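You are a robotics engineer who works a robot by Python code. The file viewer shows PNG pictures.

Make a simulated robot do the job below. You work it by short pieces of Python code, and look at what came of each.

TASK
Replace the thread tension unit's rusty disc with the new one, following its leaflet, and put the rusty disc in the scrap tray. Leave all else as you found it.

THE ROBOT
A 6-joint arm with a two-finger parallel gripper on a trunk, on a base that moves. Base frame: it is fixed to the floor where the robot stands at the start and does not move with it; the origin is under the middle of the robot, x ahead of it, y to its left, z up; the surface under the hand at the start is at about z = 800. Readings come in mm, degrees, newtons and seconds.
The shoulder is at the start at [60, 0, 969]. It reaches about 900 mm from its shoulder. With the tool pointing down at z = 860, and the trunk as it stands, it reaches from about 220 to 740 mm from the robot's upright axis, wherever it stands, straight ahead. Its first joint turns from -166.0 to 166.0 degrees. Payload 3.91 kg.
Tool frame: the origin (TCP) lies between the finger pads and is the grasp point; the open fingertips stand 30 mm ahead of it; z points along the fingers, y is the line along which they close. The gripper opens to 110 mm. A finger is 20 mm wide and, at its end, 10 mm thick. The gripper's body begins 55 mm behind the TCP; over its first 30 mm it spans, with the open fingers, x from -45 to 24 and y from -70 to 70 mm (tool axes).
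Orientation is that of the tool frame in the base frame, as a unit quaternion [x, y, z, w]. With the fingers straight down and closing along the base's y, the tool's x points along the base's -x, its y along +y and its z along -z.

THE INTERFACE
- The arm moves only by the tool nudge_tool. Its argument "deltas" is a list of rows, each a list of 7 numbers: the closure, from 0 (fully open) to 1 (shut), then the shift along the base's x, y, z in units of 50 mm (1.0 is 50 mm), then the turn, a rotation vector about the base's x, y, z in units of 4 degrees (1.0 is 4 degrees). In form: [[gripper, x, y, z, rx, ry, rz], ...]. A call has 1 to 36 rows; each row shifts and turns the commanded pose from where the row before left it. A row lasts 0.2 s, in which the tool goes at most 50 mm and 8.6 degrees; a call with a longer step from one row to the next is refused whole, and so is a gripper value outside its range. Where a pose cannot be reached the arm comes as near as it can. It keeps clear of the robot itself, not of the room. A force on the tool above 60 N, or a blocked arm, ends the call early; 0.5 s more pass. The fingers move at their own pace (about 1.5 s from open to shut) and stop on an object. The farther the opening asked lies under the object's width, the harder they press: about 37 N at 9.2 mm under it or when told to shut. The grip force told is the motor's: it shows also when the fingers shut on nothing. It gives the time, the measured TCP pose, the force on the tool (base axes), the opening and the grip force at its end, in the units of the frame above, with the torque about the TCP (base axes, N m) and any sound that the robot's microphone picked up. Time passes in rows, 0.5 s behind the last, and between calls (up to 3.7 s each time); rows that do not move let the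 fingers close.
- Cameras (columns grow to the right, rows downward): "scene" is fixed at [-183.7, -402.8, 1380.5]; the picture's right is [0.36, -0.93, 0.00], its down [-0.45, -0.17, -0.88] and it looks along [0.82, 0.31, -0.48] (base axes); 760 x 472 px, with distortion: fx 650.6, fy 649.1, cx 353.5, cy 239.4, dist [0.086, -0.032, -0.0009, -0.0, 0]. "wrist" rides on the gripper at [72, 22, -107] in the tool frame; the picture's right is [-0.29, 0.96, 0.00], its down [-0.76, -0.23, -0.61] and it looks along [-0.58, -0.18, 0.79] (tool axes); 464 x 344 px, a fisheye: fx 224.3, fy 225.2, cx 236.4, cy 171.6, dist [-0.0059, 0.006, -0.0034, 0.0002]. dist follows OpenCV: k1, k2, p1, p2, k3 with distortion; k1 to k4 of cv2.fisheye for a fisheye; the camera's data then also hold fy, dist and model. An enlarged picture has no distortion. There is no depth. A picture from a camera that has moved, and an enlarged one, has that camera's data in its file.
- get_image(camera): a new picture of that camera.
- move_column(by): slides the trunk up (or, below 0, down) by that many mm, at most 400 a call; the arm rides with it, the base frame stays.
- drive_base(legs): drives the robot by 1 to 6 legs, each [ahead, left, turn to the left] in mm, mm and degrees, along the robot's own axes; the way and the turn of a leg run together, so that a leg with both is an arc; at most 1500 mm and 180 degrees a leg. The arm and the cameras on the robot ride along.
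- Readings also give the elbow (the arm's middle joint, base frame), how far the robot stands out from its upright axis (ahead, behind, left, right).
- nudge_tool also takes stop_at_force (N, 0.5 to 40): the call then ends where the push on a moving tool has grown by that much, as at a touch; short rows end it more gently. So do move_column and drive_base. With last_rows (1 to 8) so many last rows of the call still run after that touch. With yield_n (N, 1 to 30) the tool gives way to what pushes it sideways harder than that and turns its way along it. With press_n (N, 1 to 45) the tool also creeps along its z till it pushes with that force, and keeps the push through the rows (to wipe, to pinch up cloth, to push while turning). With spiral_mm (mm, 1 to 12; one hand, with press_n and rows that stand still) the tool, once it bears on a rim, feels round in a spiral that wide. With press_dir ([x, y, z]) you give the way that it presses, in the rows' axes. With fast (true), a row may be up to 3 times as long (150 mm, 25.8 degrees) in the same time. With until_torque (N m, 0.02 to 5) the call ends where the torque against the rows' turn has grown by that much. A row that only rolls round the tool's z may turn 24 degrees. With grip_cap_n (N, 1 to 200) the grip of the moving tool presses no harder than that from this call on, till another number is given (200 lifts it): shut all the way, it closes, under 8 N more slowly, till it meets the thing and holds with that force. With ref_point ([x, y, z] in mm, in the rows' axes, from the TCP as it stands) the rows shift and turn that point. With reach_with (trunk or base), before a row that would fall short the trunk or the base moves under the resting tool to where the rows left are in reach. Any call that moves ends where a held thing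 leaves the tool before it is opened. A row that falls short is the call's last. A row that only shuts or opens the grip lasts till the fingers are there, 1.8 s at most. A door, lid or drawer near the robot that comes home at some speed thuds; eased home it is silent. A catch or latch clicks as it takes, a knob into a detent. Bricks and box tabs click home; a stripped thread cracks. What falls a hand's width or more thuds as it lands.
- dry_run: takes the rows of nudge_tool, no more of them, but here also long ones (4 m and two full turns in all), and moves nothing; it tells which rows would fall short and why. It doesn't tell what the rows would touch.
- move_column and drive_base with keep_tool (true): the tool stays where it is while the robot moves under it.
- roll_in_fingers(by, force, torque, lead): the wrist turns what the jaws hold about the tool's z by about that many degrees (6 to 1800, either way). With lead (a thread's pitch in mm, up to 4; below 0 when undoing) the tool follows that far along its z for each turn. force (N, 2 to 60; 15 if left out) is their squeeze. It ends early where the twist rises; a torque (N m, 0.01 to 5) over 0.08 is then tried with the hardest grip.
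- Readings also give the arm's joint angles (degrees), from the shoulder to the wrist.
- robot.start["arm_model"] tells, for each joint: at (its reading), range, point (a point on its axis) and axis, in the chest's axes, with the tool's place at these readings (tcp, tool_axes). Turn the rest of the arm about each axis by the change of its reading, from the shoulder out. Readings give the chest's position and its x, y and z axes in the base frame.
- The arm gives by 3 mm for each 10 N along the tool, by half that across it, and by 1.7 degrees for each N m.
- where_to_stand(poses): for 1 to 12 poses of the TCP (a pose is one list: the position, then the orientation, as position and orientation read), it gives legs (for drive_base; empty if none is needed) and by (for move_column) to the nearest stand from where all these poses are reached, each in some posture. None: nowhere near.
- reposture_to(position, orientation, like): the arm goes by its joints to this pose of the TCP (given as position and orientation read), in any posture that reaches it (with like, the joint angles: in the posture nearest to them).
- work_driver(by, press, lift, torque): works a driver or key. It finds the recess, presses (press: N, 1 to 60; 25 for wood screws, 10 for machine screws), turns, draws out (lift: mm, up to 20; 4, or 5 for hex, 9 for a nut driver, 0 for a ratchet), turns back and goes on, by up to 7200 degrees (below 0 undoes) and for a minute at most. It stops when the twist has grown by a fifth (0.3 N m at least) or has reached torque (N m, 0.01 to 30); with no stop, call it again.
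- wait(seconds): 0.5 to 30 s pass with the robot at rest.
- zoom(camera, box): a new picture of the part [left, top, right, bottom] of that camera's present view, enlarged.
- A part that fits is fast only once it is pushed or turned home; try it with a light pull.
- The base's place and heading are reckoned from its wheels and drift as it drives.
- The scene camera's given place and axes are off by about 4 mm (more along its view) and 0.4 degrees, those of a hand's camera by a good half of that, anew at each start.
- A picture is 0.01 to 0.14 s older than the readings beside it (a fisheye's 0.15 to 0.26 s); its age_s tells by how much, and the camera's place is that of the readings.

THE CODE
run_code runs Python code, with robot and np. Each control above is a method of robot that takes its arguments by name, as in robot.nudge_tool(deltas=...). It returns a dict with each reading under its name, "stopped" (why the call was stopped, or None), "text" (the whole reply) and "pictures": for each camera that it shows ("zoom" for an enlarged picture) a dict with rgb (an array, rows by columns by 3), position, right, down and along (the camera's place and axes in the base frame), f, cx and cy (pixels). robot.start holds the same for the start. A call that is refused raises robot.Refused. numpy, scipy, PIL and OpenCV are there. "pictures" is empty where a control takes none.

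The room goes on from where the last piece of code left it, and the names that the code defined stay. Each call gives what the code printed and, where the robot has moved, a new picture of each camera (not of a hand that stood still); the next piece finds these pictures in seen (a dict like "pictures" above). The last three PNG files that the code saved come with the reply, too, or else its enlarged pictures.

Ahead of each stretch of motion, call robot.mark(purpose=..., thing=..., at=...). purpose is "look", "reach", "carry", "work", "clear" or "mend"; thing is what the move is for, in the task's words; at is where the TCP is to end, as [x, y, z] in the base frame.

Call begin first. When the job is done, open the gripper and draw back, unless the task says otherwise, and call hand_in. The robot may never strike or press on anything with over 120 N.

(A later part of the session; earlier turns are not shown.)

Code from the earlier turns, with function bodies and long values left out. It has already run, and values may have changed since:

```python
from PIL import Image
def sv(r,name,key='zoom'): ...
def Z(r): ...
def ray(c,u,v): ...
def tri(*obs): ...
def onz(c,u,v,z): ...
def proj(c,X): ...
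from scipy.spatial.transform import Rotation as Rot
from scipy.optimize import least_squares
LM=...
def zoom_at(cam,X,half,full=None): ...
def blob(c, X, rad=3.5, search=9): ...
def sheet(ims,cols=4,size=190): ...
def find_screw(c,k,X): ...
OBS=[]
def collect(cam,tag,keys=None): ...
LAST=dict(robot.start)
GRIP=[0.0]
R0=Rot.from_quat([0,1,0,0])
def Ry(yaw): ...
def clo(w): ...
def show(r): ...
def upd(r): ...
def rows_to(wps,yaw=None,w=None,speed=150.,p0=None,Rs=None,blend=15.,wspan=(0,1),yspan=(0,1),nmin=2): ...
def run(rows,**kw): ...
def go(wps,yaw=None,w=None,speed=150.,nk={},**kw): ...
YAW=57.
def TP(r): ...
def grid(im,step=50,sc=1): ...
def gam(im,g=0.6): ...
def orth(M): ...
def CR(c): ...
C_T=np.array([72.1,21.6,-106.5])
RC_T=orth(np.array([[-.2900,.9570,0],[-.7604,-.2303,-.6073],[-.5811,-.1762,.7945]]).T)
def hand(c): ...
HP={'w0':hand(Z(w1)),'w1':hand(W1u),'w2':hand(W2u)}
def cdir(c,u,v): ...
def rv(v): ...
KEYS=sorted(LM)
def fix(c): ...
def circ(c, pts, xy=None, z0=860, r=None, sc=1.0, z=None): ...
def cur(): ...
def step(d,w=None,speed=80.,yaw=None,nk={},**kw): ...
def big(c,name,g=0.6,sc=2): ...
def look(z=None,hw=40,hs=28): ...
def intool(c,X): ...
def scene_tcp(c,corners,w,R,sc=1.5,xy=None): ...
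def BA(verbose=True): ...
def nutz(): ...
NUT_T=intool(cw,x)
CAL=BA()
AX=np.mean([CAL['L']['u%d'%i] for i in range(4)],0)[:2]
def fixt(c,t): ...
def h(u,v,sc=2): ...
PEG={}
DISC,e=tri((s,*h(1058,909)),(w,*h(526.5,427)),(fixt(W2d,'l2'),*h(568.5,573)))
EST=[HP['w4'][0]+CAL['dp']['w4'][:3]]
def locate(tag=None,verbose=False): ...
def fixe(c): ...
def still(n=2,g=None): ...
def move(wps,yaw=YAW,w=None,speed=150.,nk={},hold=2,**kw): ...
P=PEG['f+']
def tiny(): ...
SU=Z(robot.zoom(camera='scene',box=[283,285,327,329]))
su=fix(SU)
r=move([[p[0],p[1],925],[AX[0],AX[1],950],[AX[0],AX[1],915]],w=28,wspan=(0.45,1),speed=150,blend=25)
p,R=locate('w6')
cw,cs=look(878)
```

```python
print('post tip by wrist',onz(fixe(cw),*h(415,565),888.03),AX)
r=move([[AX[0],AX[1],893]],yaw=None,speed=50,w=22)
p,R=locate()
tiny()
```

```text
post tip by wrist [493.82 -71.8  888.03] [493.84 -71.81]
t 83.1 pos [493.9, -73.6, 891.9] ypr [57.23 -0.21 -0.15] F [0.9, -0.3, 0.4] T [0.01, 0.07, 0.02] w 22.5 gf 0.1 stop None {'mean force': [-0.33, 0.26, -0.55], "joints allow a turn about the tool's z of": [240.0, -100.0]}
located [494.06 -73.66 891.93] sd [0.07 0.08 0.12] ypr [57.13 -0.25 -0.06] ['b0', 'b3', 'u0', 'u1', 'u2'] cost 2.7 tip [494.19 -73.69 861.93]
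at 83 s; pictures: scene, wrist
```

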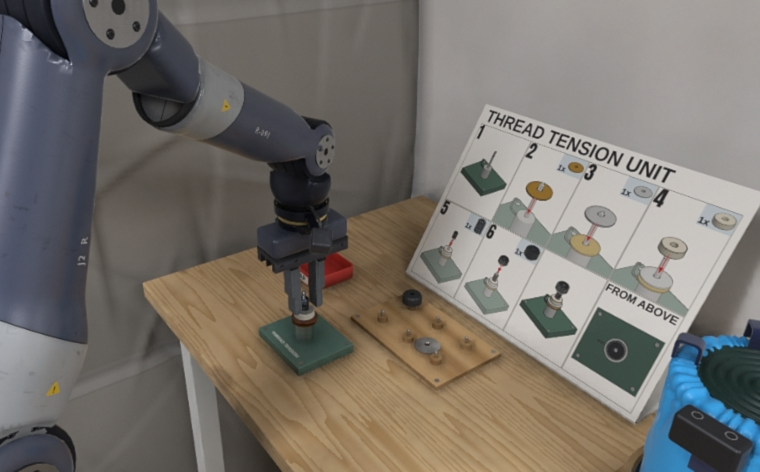

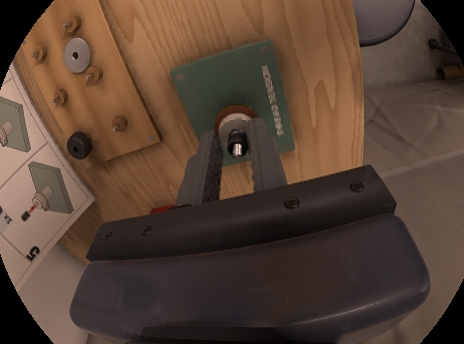

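```python
print(LAST['joint angles'])
upd(robot.wait(seconds=1.0)); p,R=locate(); print(LAST['joint angles']); tiny()
```

```text
[9.7, 31.5, 0.0, 89.1, 0.0, 59.1, -66.8]
t 84.1 pos [493.9, -73.5, 892.1] ypr [57.13 -0.11 -0.2 ] F [-0.4, 0.2, 0.9] T [-0.01, -0.02, -0.01] w 22.5 gf 0.0 stop None {'mean force': [-0.15, -0.11, 0.19]}
located [494.04 -73.67 892.29] sd [0.07 0.08 0.12] ypr [57.12 -0.26 -0.07] ['b0', 'b3', 'u0', 'u1', 'u2'] cost 2.5 tip [494.18 -73.71 862.29]
[9.7, 31.5, 0.0, 89.1, 0.0, 59.1, -66.8]
at 84 s; pictures: scene, wrist
```

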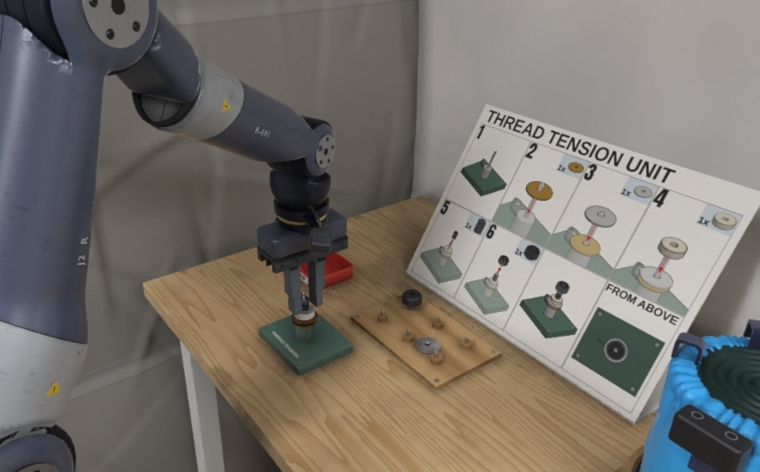

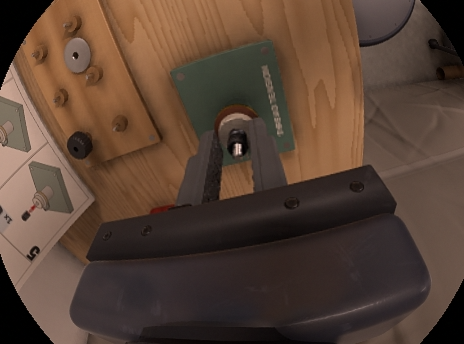

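```python
d=np.array([-0.3,1.4,0.3])
rows=[[GRIP[0],*(d/2/50),0,0,0],[1.0,*(d/2/50),0,0,0]]+still(3,1.0)
r=run([[float(x) for x in q] for q in rows],grip_cap_n=10)
p,R=locate(); print(LAST['joint angles'])
cw,cs=look(872,hw=30)
```

```text
t 85.8 pos [494.4, -71.5, 893.6] ypr [57.13 -0.01 -0.26] F [-0.2, -0.5, 1.8] T [0.03, 0.02, 0.03] w 12.4 gf 8.7 stop None {'mean force': [0.55, 0.23, 1.51], "joints allow a turn about the tool's z of": [230.0, -100.0]}
located [495.01 -71.39 893.4 ] sd [0.07 0.08 0.12] ypr [57.05 -0.15 -0.12] ['b0', 'b3', 'u0', 'u1', 'u2'] cost 2.5 tip [495.09 -71.45 863.4 ]
[9.3, 31.5, 0.0, 88.8, -0.1, 59.5, -66.4]
at 86 s; pictures: scene, wrist, a.png, b.png
```

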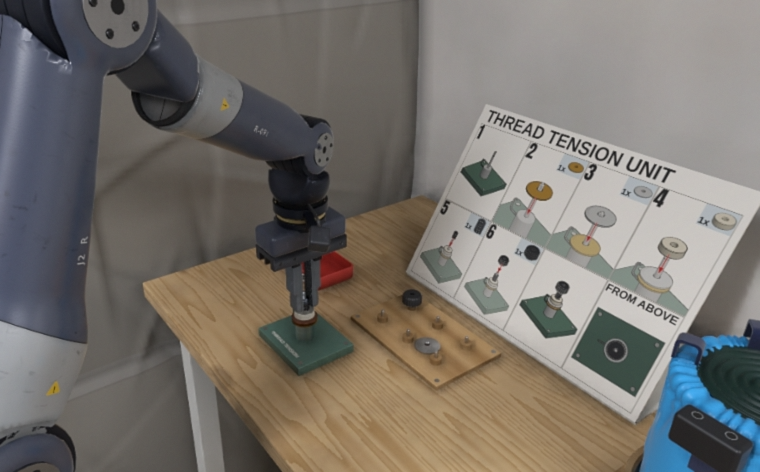

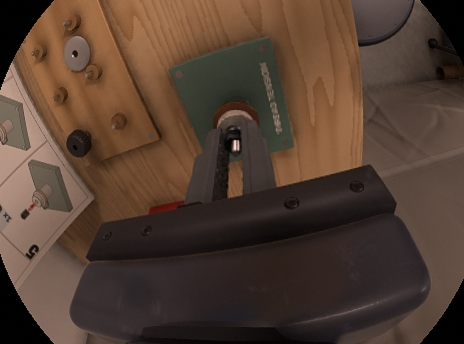

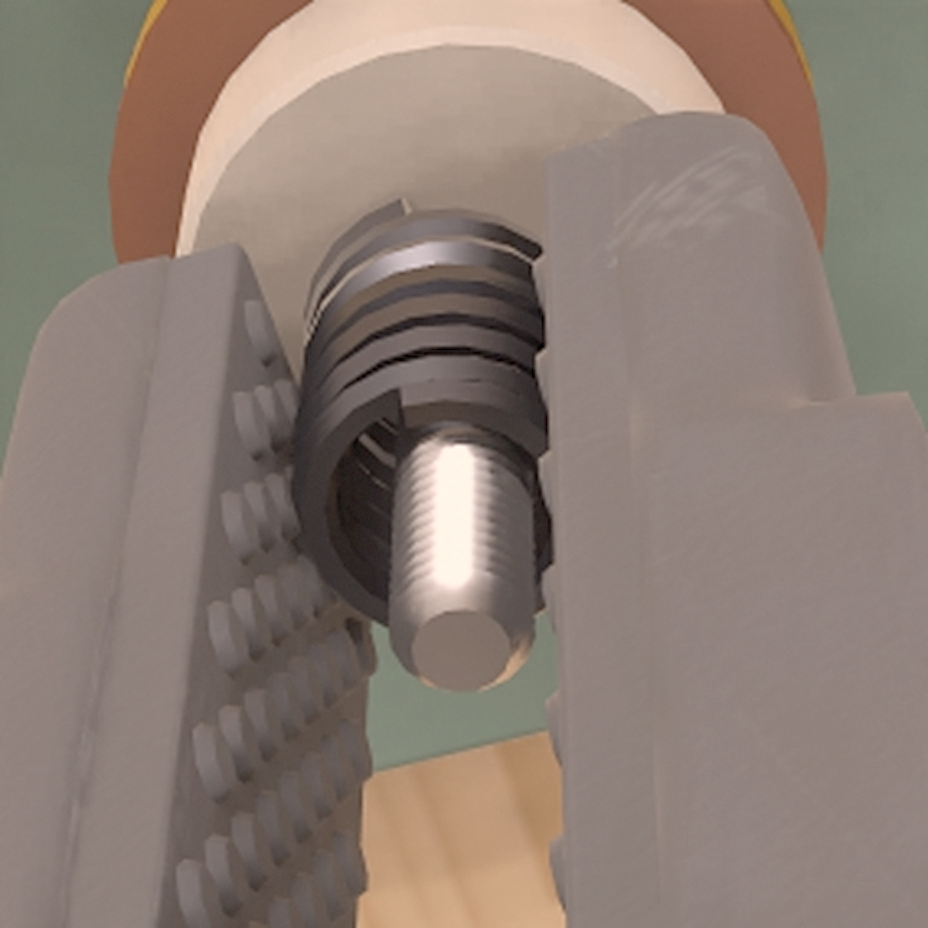

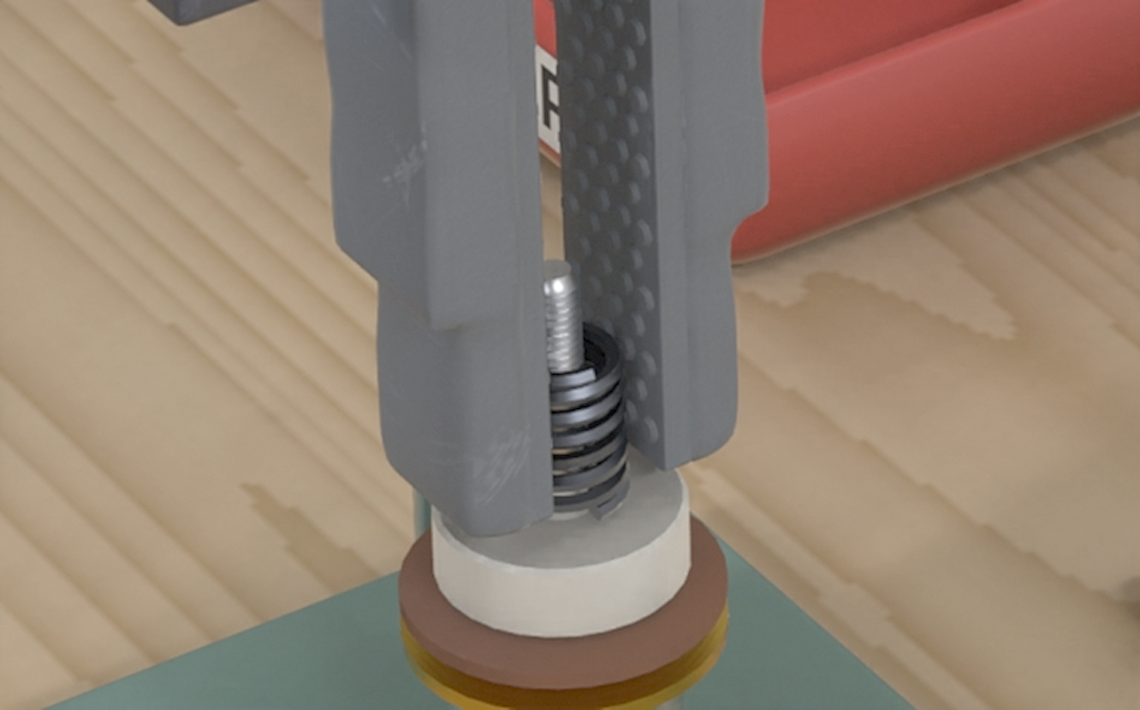

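```python
CMD=[np.array([494.7,-71.3,893.1])]; ERR=[]
def move(wps,yaw=None,w=None,speed=150.,nk={},hold=2,**kw):
    rows=rows_to(wps,yaw,w,speed,p0=CMD[0],**kw); rows+=still(hold,rows[-1][0])
    r=run(rows,**nk); CMD[0]=np.array(wps[-1],float); return r
def loc(gain=0.5,tag=None,zgain=None):
    p,R=locate(tag); tip=p+R@[0,0,30]+[0,0,30]; e=tip-CMD[0]; ERR.append(e); print('err',e,LAST['joint angles'])
    CMD[0]=CMD[0]+e*[gain,gain,gain if zgain is None else zgain]; return p,R
SPR_T=np.array([1.0,0,34.9]); off=Ry(YAW).apply(SPR_T)
P=PEG['f0']-off; c0=CMD[0]
robot.mark(purpose='carry',thing='spring to a parking peg',at=[P[0],P[1],850.3])
r=move([[c0[0],c0[1],950],[P[0],P[1],915],[P[0],P[1],866]],speed=110,blend=22)
p,R=loc(tag='w7')
cw,cs=look(832,hw=30)
```

```text
t 90.3 pos [593.3, -238.2, 863.5] ypr [57.13 -0.01 -0.26] F [0.5, -0.5, -0.1] T [-0.02, 0.02, 0.0] w 12.4 gf 9.0 stop None {'mean force': [0.21, -0.47, -0.2], "joints allow a turn about the tool's z of": [250.0, -90.0]}
located [ 593.16 -237.8   863.92] sd [0.08 0.1  0.13] ypr [57.06 -0.11 -0.06] ['b2', 'u1', 'u2'] cost 1.2 tip [ 593.22 -237.84  833.92]
err [ 0.3  -0.91 -2.08] [24.0, 53.4, 0.0, 55.9, -0.1, 70.5, -81.1]
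at 90 s; pictures: scene, wrist, a.png, b.png
```

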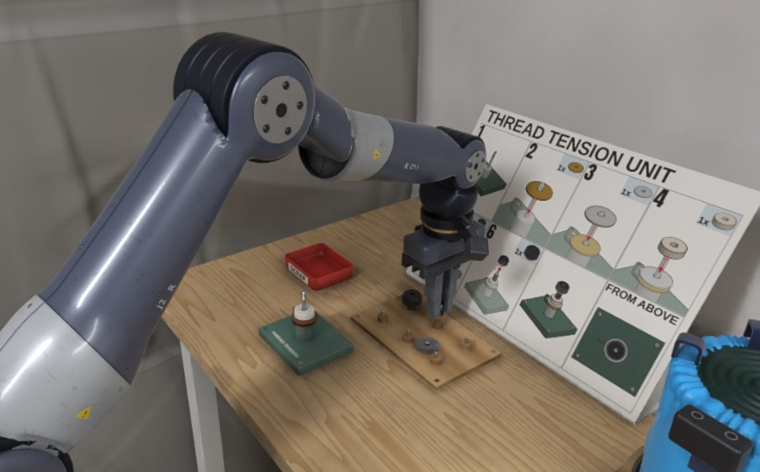

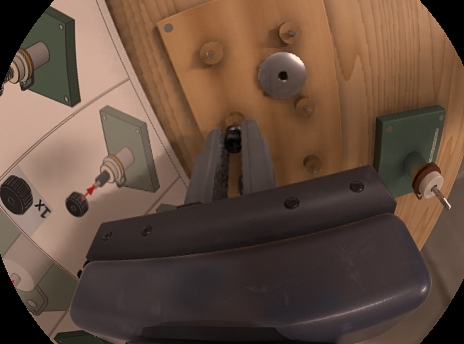

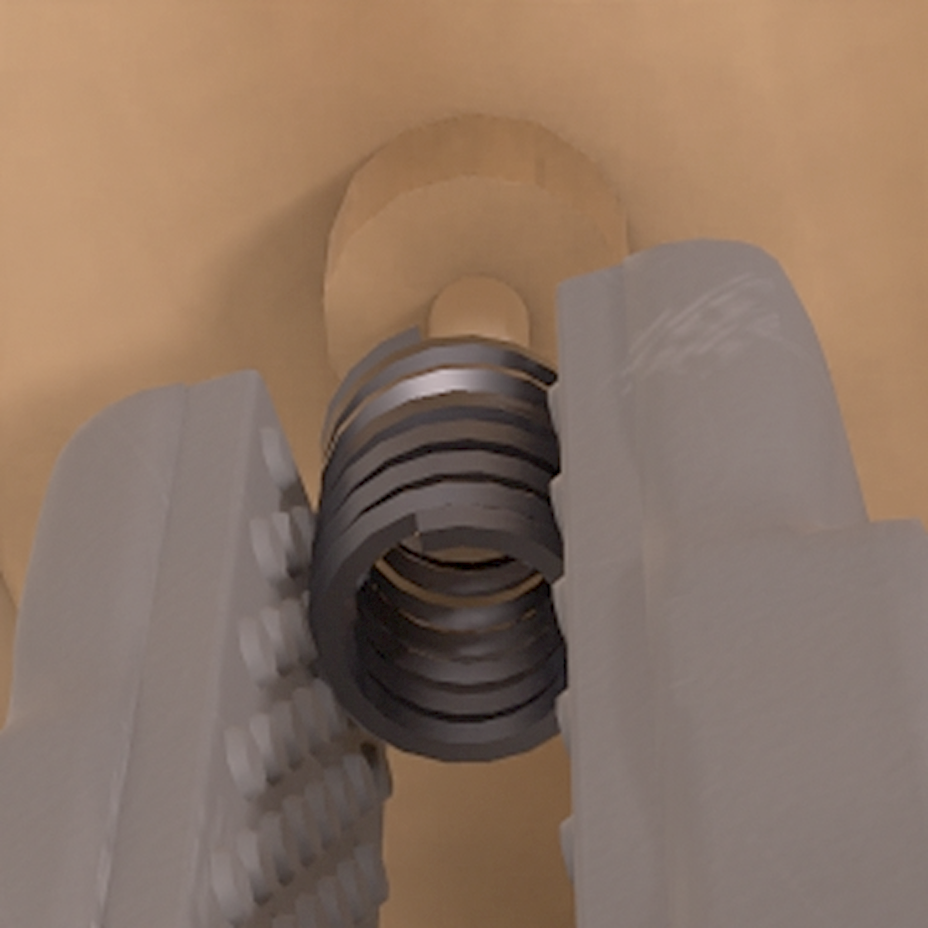

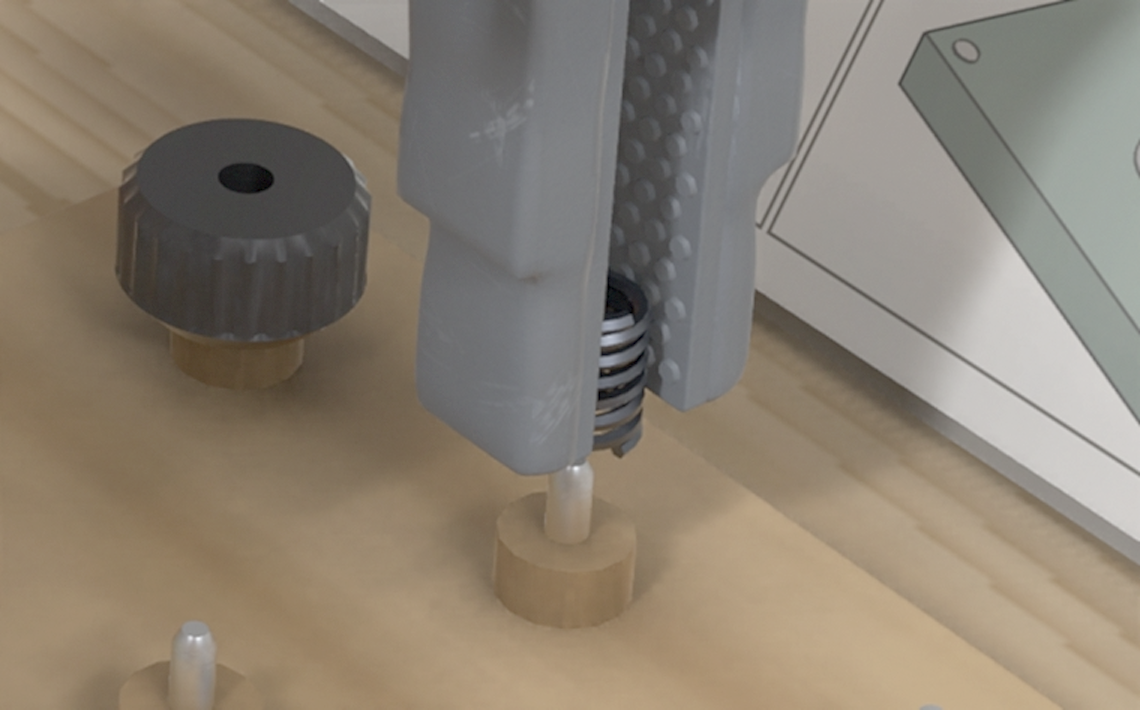

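```python
W7d=fixe(zoom_at('wrist',DISC,34)); big(W7d,'c.png',0.8)
r=move([[P[0],P[1],861],[P[0],P[1],850.6]],speed=20,blend=2,nk=dict(stop_at_force=3))
if r['stopped']: upd(robot.wait(seconds=0.5))
p,R=loc(zgain=1 if r['stopped'] else 0.5)
cw,cs=look(826,hw=30)
```

```text
t 92.1 pos [591.9, -236.8, 851.1] ypr [57.13 -0.01 -0.26] F [-0.3, -0.3, -0.1] T [0.0, -0.02, -0.01] w 12.4 gf 8.4 stop None {'mean force': [0.11, 0.23, 0.23], "joints allow a turn about the tool's z of": [250.0, -90.0]}
located [ 592.56 -237.12  850.53] sd [0.07 0.1  0.13] ypr [57.04 -0.2  -0.15] ['b2', 'u1', 'u2'] cost 2.8 tip [ 592.67 -237.2   820.53]
err [-0.25 -0.28 -0.07] [24.0, 54.4, 0.0, 56.7, -0.1, 68.7, -81.0]
at 92 s; pictures: scene, wrist, c.png, a.png, b.png
```

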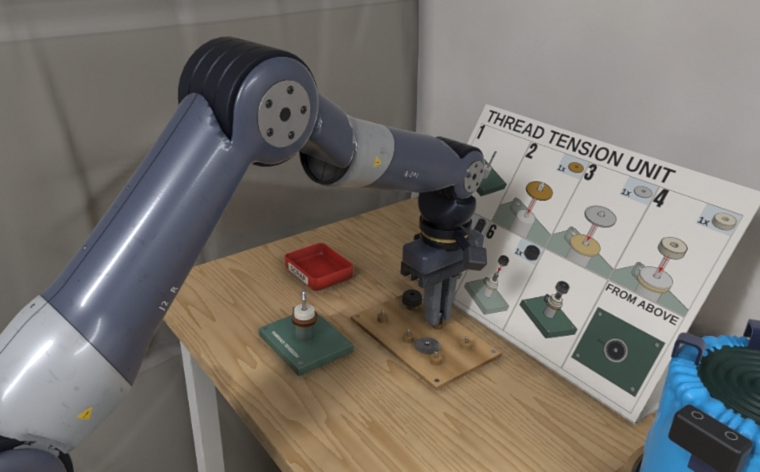

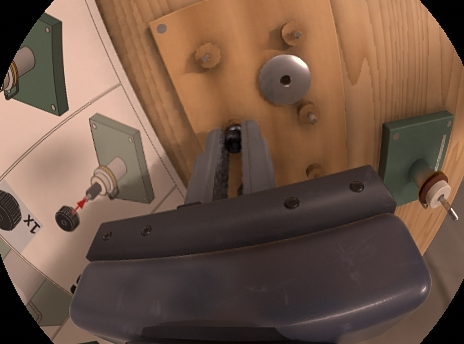

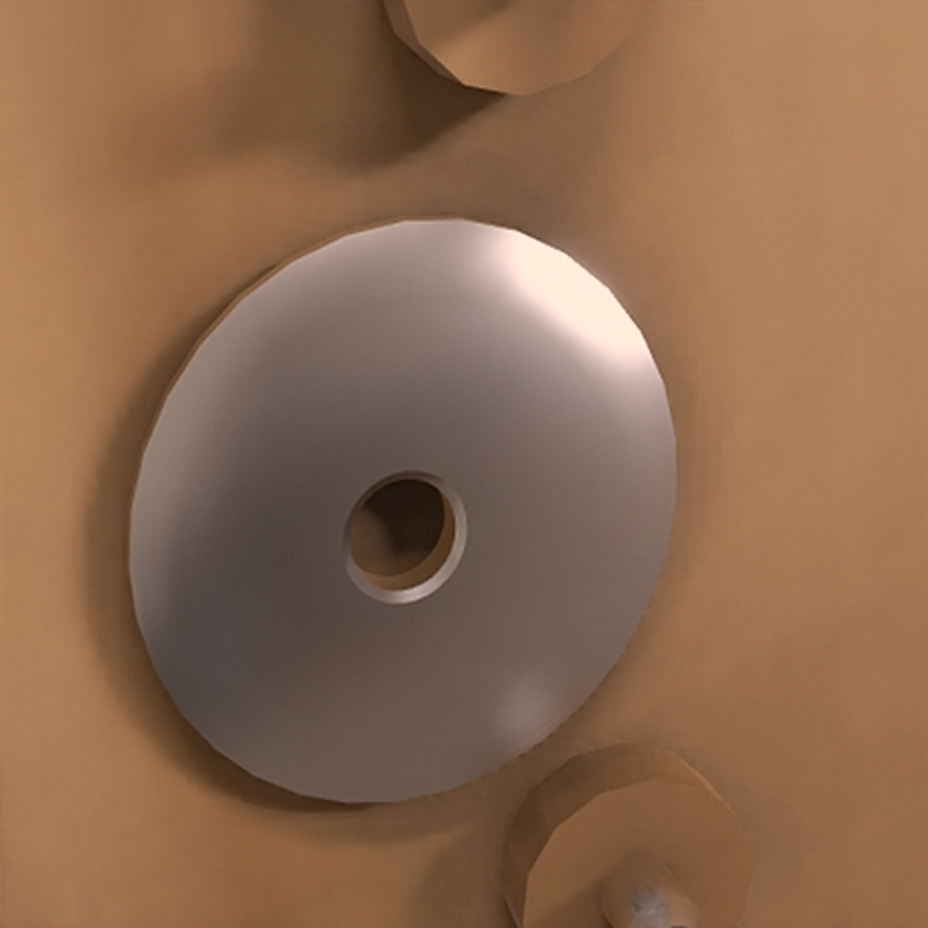

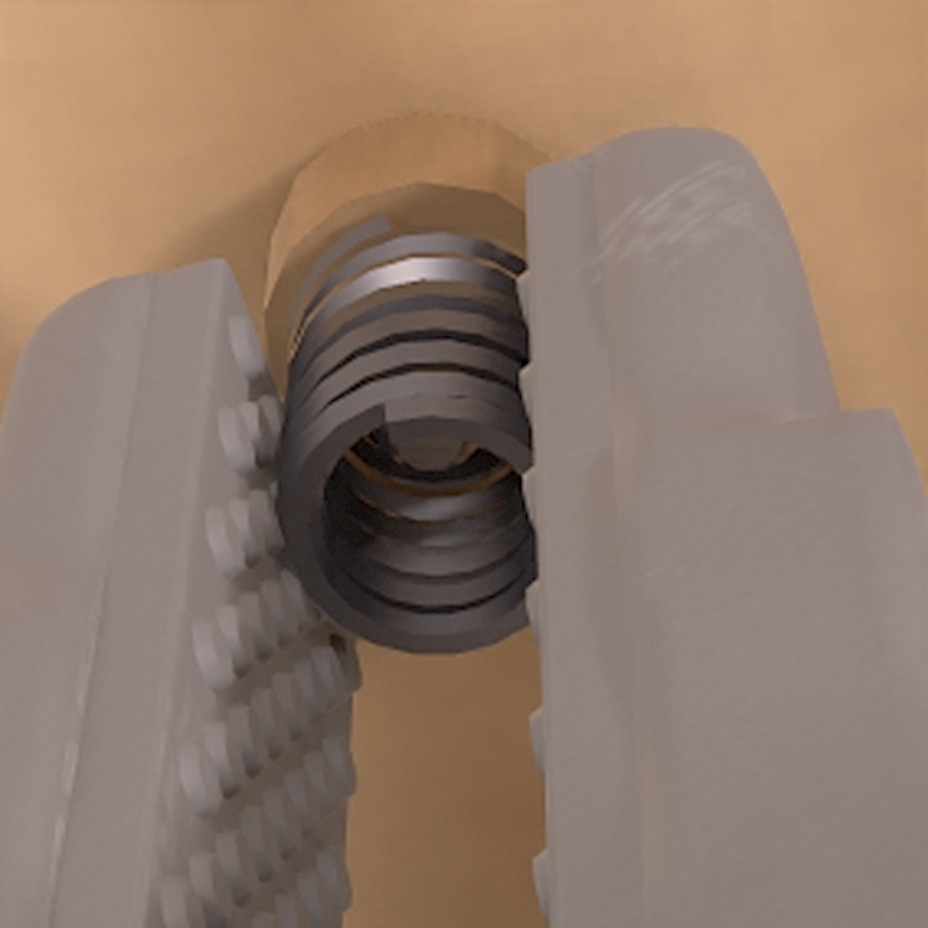

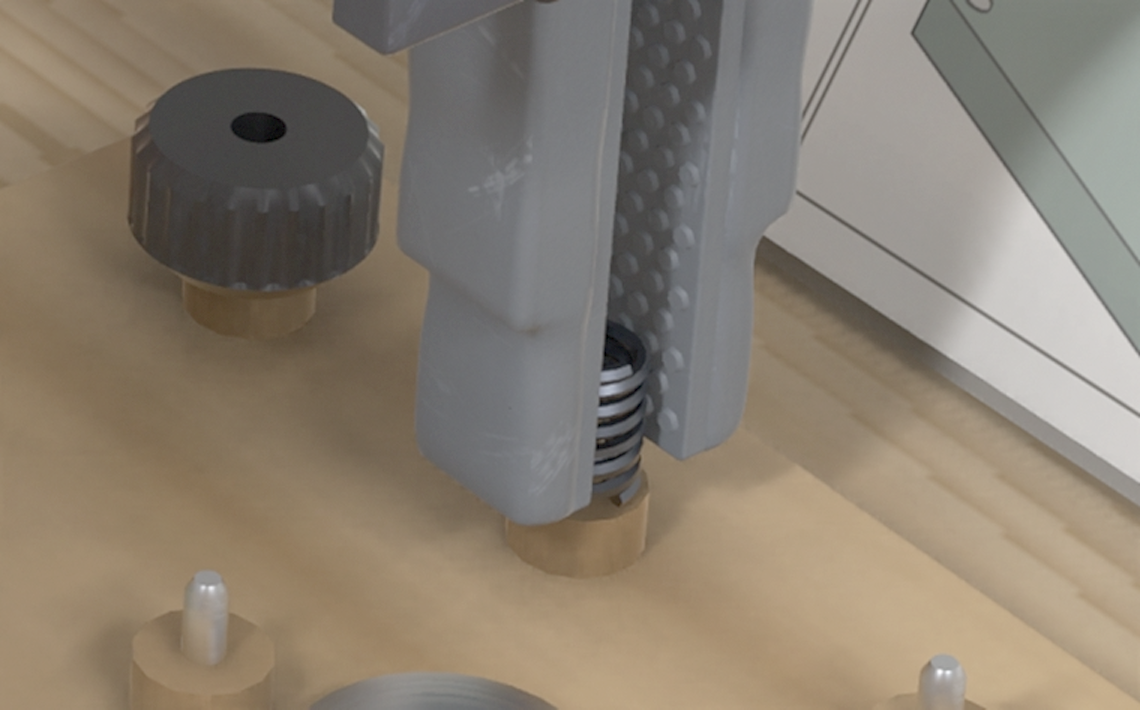

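```python
SPR_PARK=EST[0].copy(); c0=CMD[0]
robot.mark(purpose='clear',thing='spring on its parking peg',at=[c0[0],c0[1],880])
run(still(1,clo(26)))
robot.mark(purpose='reach',thing='white washer',at=[AX[0],AX[1],882])
r=move([[c0[0],c0[1],920],[AX[0],AX[1],950],[AX[0],AX[1],895]],w=40,wspan=(0.4,1),speed=150,blend=25)
p,R=loc(tag='w8')
r=move([[AX[0],AX[1],891],[AX[0],AX[1],882]],speed=25,blend=2)
p,R=loc()
cw,cs=look(858,hw=40)
```

```text
t 92.7 pos [591.5, -236.3, 851.3] ypr [57.13 -0.11 -0.2 ] F [-0.4, -0.5, 0.8] T [0.0, 0.01, 0.0] w 25.7 gf 0.1 stop None {'mean force': [0.43, -0.32, -0.2], "joints allow a turn about the tool's z of": [250.0, -90.0]}
t 96.4 pos [494.1, -70.8, 894.7] ypr [57.13 -0.16 -0.3 ] F [-0.3, -0.5, 0.1] T [0.02, 0.01, 0.01] w 39.5 gf 0.1 stop None {'mean force': [-0.23, -0.01, 0.34], "joints allow a turn about the tool's z of": [230.0, -100.0]}
located [493.88 -70.42 895.86] sd [0.08 0.09 0.17] ypr [57.03 -0.11 -0.19] ['b0', 'b3', 'u1', 'u2'] cost 1.1 tip [493.94 -70.51 865.87]
err [0.1  1.29 0.87] [9.2, 31.2, 0.0, 88.9, -0.2, 59.7, -66.1]
t 97.9 pos [494.1, -72.6, 882.3] ypr [57.13 -0.16 -0.3 ] F [0.7, -0.1, 0.1] T [-0.02, -0.03, 0.0] w 39.5 gf 0.0 stop None {'mean force': [0.09, -0.03, 0.01], "joints allow a turn about the tool's z of": [240.0, -100.0]}
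located [494.64 -72.43 882.81] sd [0.08 0.08 0.16] ypr [57.06 -0.1  -0.22] ['b0', 'b3', 'u1', 'u2'] cost 1.0 tip [494.69 -72.54 852.81]
err [ 0.85 -0.73  0.81] [9.4, 32.5, 0.0, 89.5, -0.2, 57.8, -66.4]
at 98 s; pictures: scene, wrist, a.png, b.png
```

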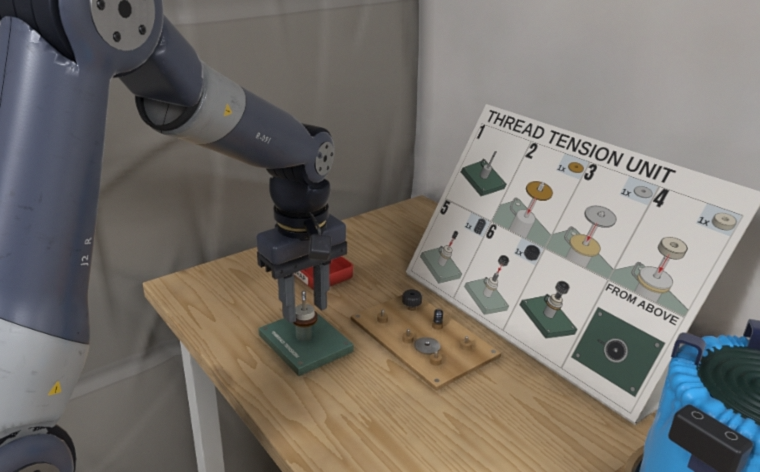

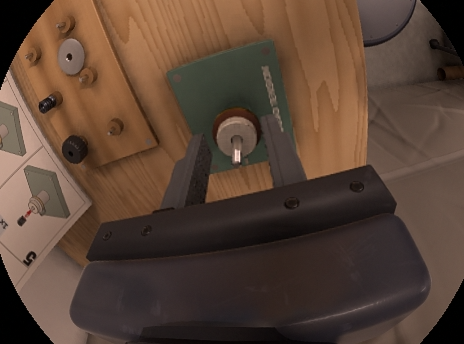

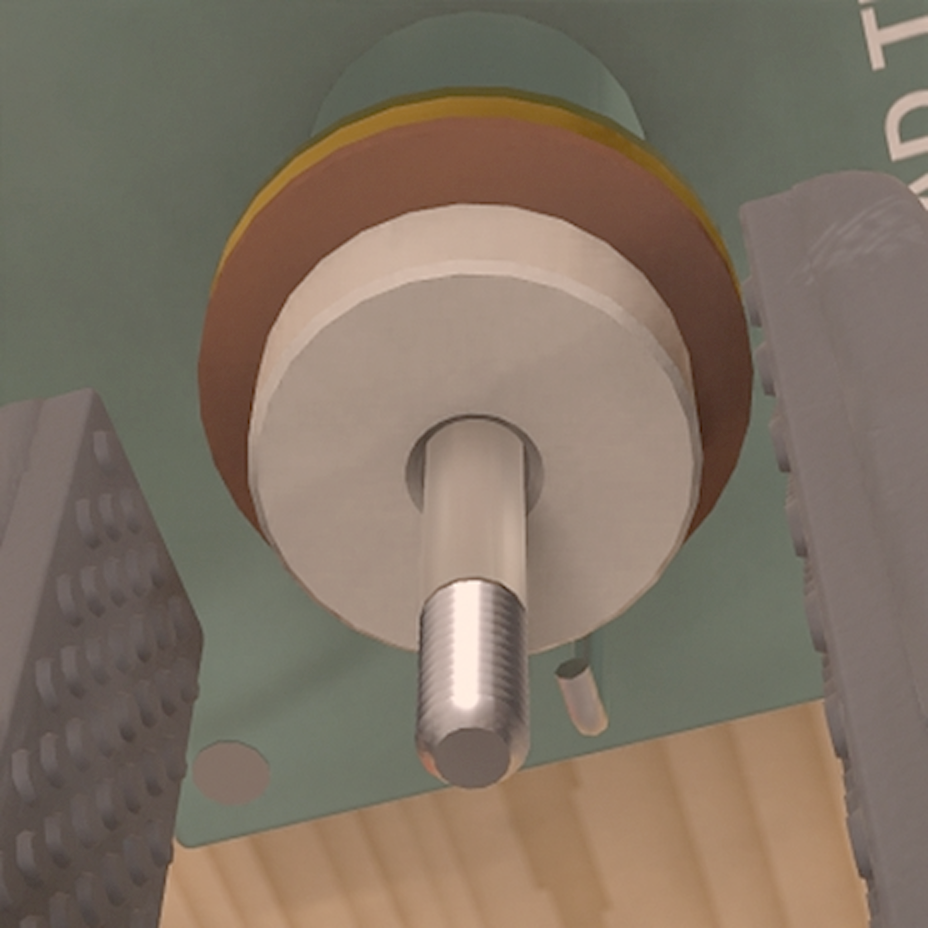

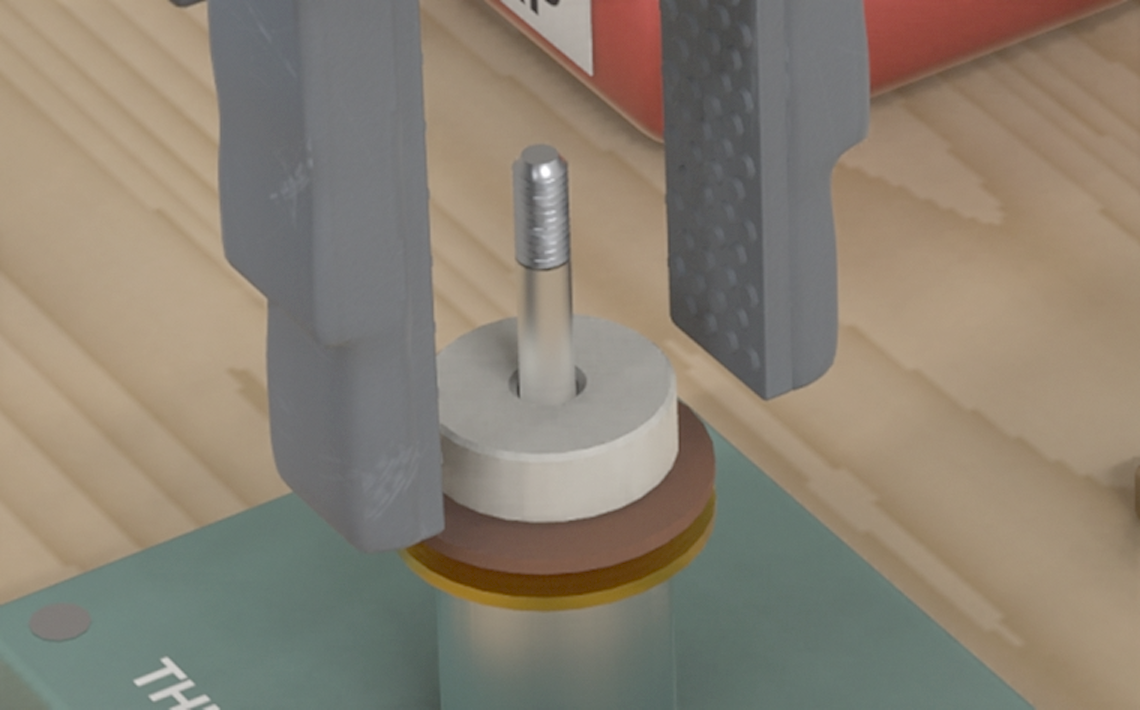

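```python
def close(d=(0,0,0),cap=15,n=3):
    d=np.array(d,float)
    rows=([[GRIP[0],*(d/2/50),0,0,0],[1.0,*(d/2/50),0,0,0]] if d.any() else [])+still(n,1.0)
    r=run([[float(x) for x in q] for q in rows],grip_cap_n=cap); CMD[0]=CMD[0]+d; return r
r=close([-0.5,0.3,-1.3],15)
p,R=loc()
cw,cs=look(858,hw=40)
```

```text
t 99.8 pos [493.8, -70.7, 880.6] ypr [56.97 -0.57 -0.08] F [-0.2, -0.4, -0.6] T [0.02, -0.01, 0.02] w 26.3 gf 14.0 stop None {'mean force': [-0.41, 0.33, -0.29], "joints allow a turn about the tool's z of": [230.0, -100.0]}
located [493.72 -71.56 880.49] sd [0.07 0.07 0.11] ypr [57.   -0.47 -0.15] ['b0', 'b3', 'u0', 'u1', 'u2'] cost 2.7 tip [493.96 -71.64 850.49]
err [ 0.2   0.24 -0.61] [9.4, 32.4, 0.0, 90.1, 0.0, 57.0, -66.5]
at 100 s; pictures: scene, wrist, a.png, b.png
```

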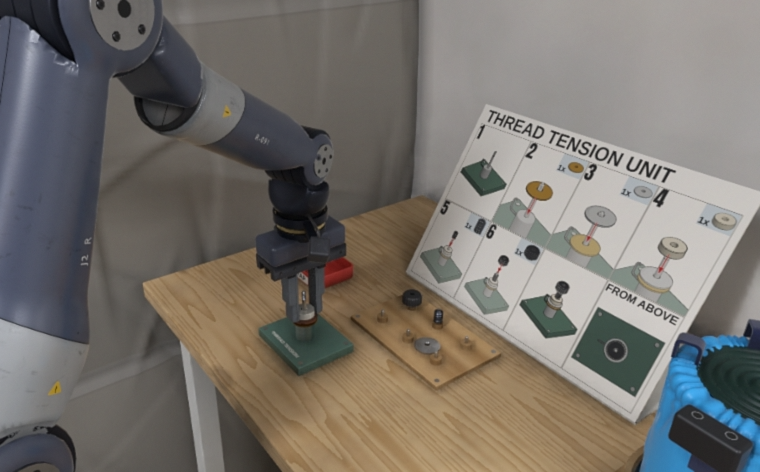

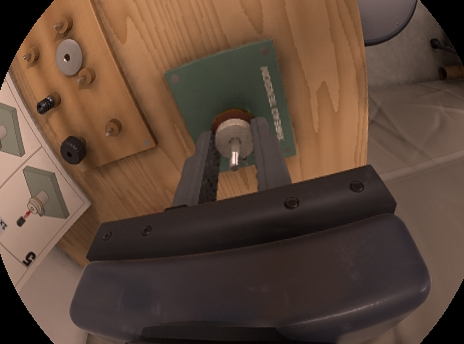

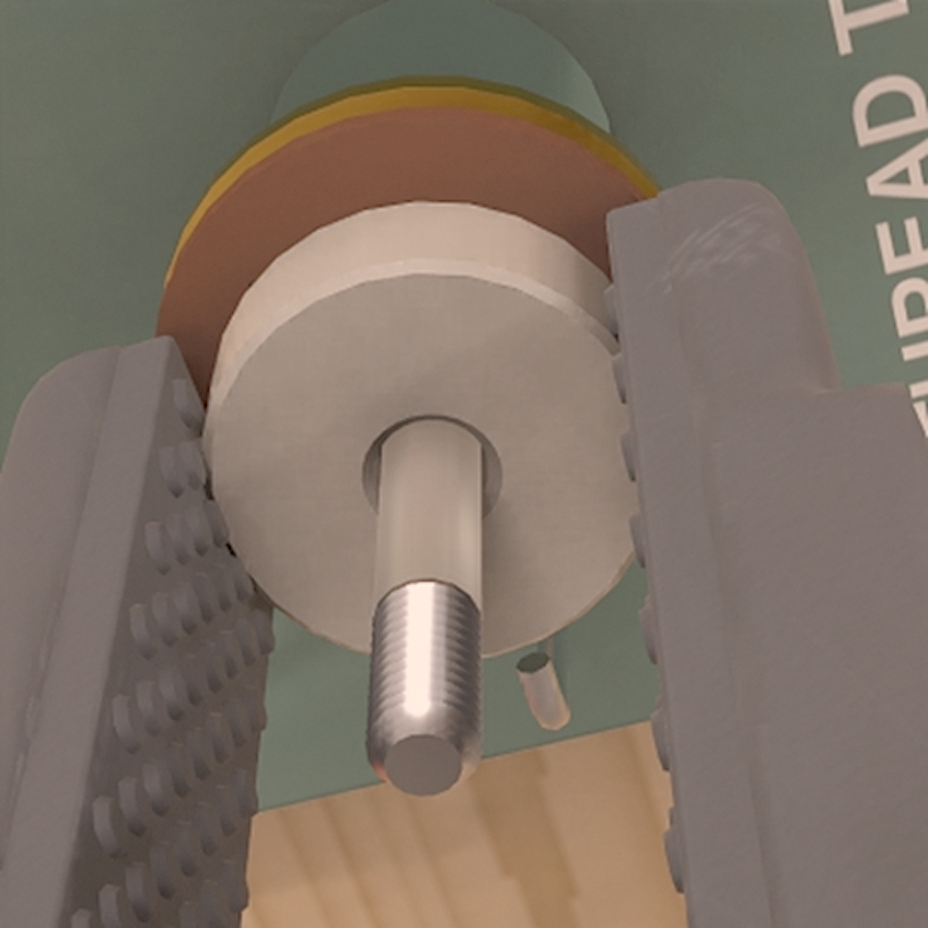

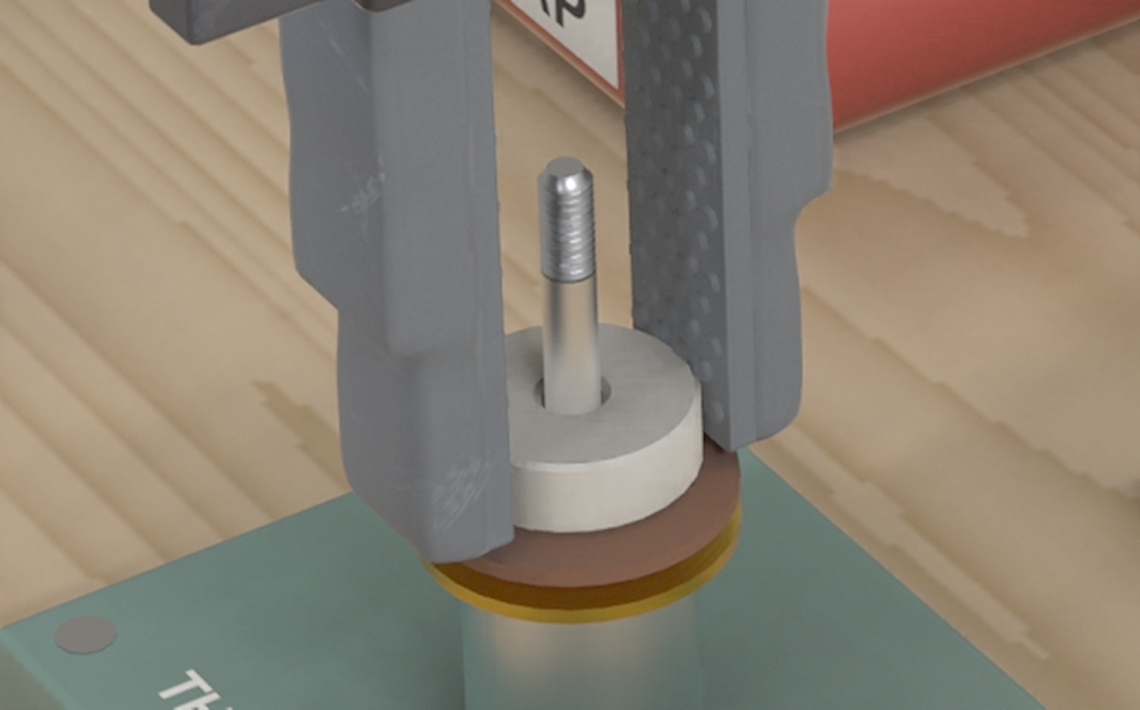

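```python
def liftcarry(dz,wps,speed=120,blend=20,hold=2,yaw=None):
    steps=np.array([2,5,8,10,10,12]); steps=steps*dz/steps.sum()
    rows=[[GRIP[0],0,0,float(s/50),0,0,0] for s in steps]
    rows+=rows_to(wps,yaw,None,speed,p0=CMD[0]+[0,0,dz],blend=blend)+still(hold)
    r=run(rows); CMD[0]=np.array(wps[-1],float); return r
P=PEG['n+']; c0=CMD[0]
robot.mark(purpose='carry',thing='white washer to a parking peg',at=[P[0],P[1],846.6])
r=liftcarry(47,[[c0[0],c0[1],942],[P[0],P[1],925],[P[0],P[1],863]])
p,R=loc(tag='w9')
cw,cs=look(834,hw=36)
```

```text
t 103.9 pos [575.2, -159.4, 863.8] ypr [57.13 -0.31 -0.09] F [0.1, -0.7, -0.4] T [0.02, 0.03, 0.07] w 26.3 gf 14.4 stop None {'mean force': [-0.33, -0.2, -0.24], "joints allow a turn about the tool's z of": [240.0, -90.0]}
located [ 576.02 -158.47  863.69] sd [0.1  0.18 0.29] ypr [57.04 -0.28 -0.03] ['u1', 'u2'] cost 0.6 tip [ 576.17 -158.49  833.69]
err [-1.1   0.07  0.69] [17.1, 47.0, 0.0, 68.0, 0.1, 64.7, -74.2]
at 104 s; pictures: scene, wrist, a.png, b.png
```

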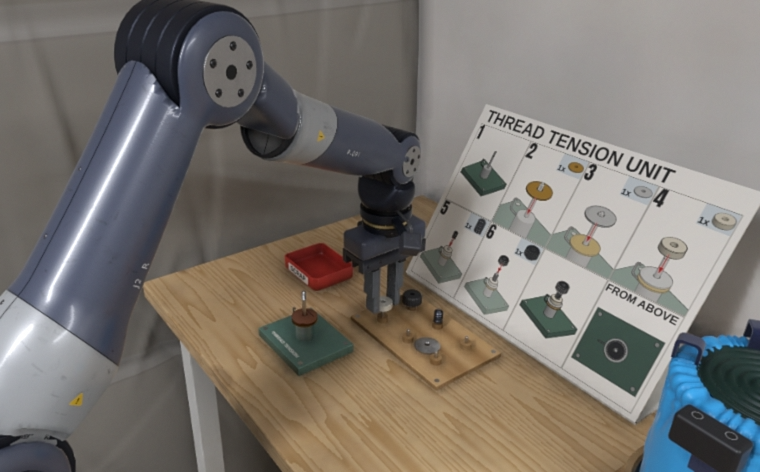

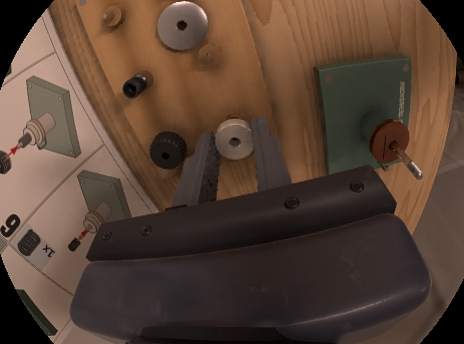

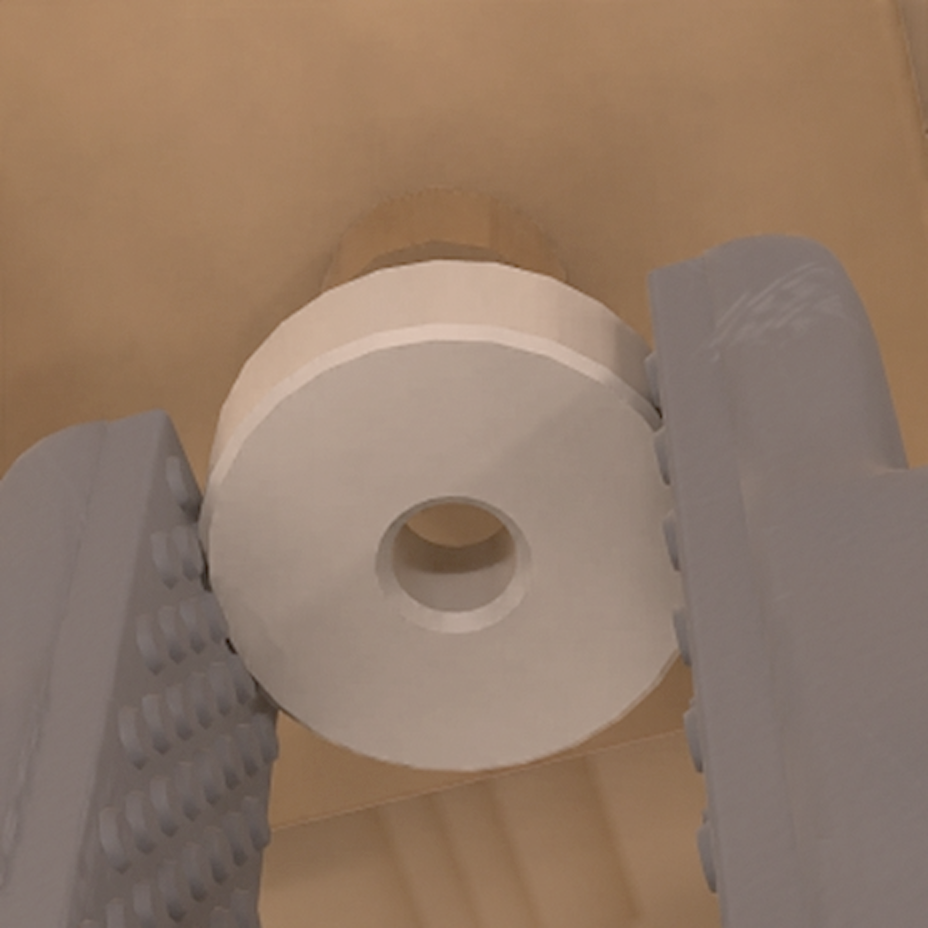

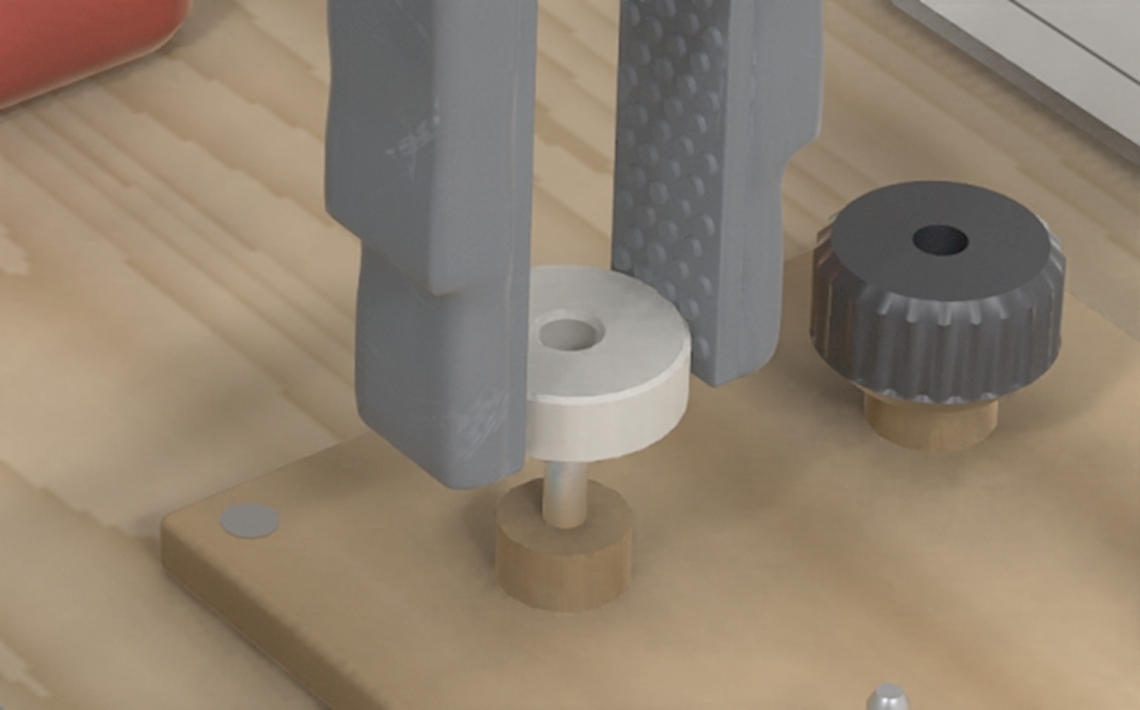

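```python
x,e=tri((fixe(cw),*h(453.5,565)),(cs,*h(569,331,1.5))); WASH_T=intool(fixe(cw),x); print(x,e,WASH_T)
r=move([[P[0]+0.2,P[1]+.1,858],[P[0]+0.2,P[1]+.1,846.4]],speed=20,blend=2,nk=dict(stop_at_force=3))
if r['stopped']: upd(robot.wait(seconds=0.5))
p,R=loc(zgain=1 if r['stopped'] else 0.5)
cw,cs=look(824,hw=36)
SU=Z(robot.zoom(camera='scene',box=[283,289,327,333])); big(SU,'c.png',0.6,2)
```

```text
[ 576.01 -158.7   842.03] [0.13, 0.13] [ 0.25 -0.01 21.66]
t 105.9 pos [576.8, -157.8, 846.5] ypr [57.13 -0.31 -0.09] F [0.7, -0.2, 0.1] T [0.03, 0.02, -0.02] w 26.3 gf 14.3 stop None {'mean force': [-0.24, -0.06, -0.05], "joints allow a turn about the tool's z of": [240.0, -90.0]}
located [ 577.51 -157.89  846.74] sd [0.1  0.19 0.28] ypr [57.06 -0.39 -0.  ] ['u1', 'u2'] cost 0.9 tip [ 577.72 -157.89  816.74]
err [0.25 0.56 0.34] [17.0, 48.6, 0.0, 68.5, 0.1, 62.6, -74.1]
at 106 s; pictures: scene, wrist, a.png, b.png, c.png
```

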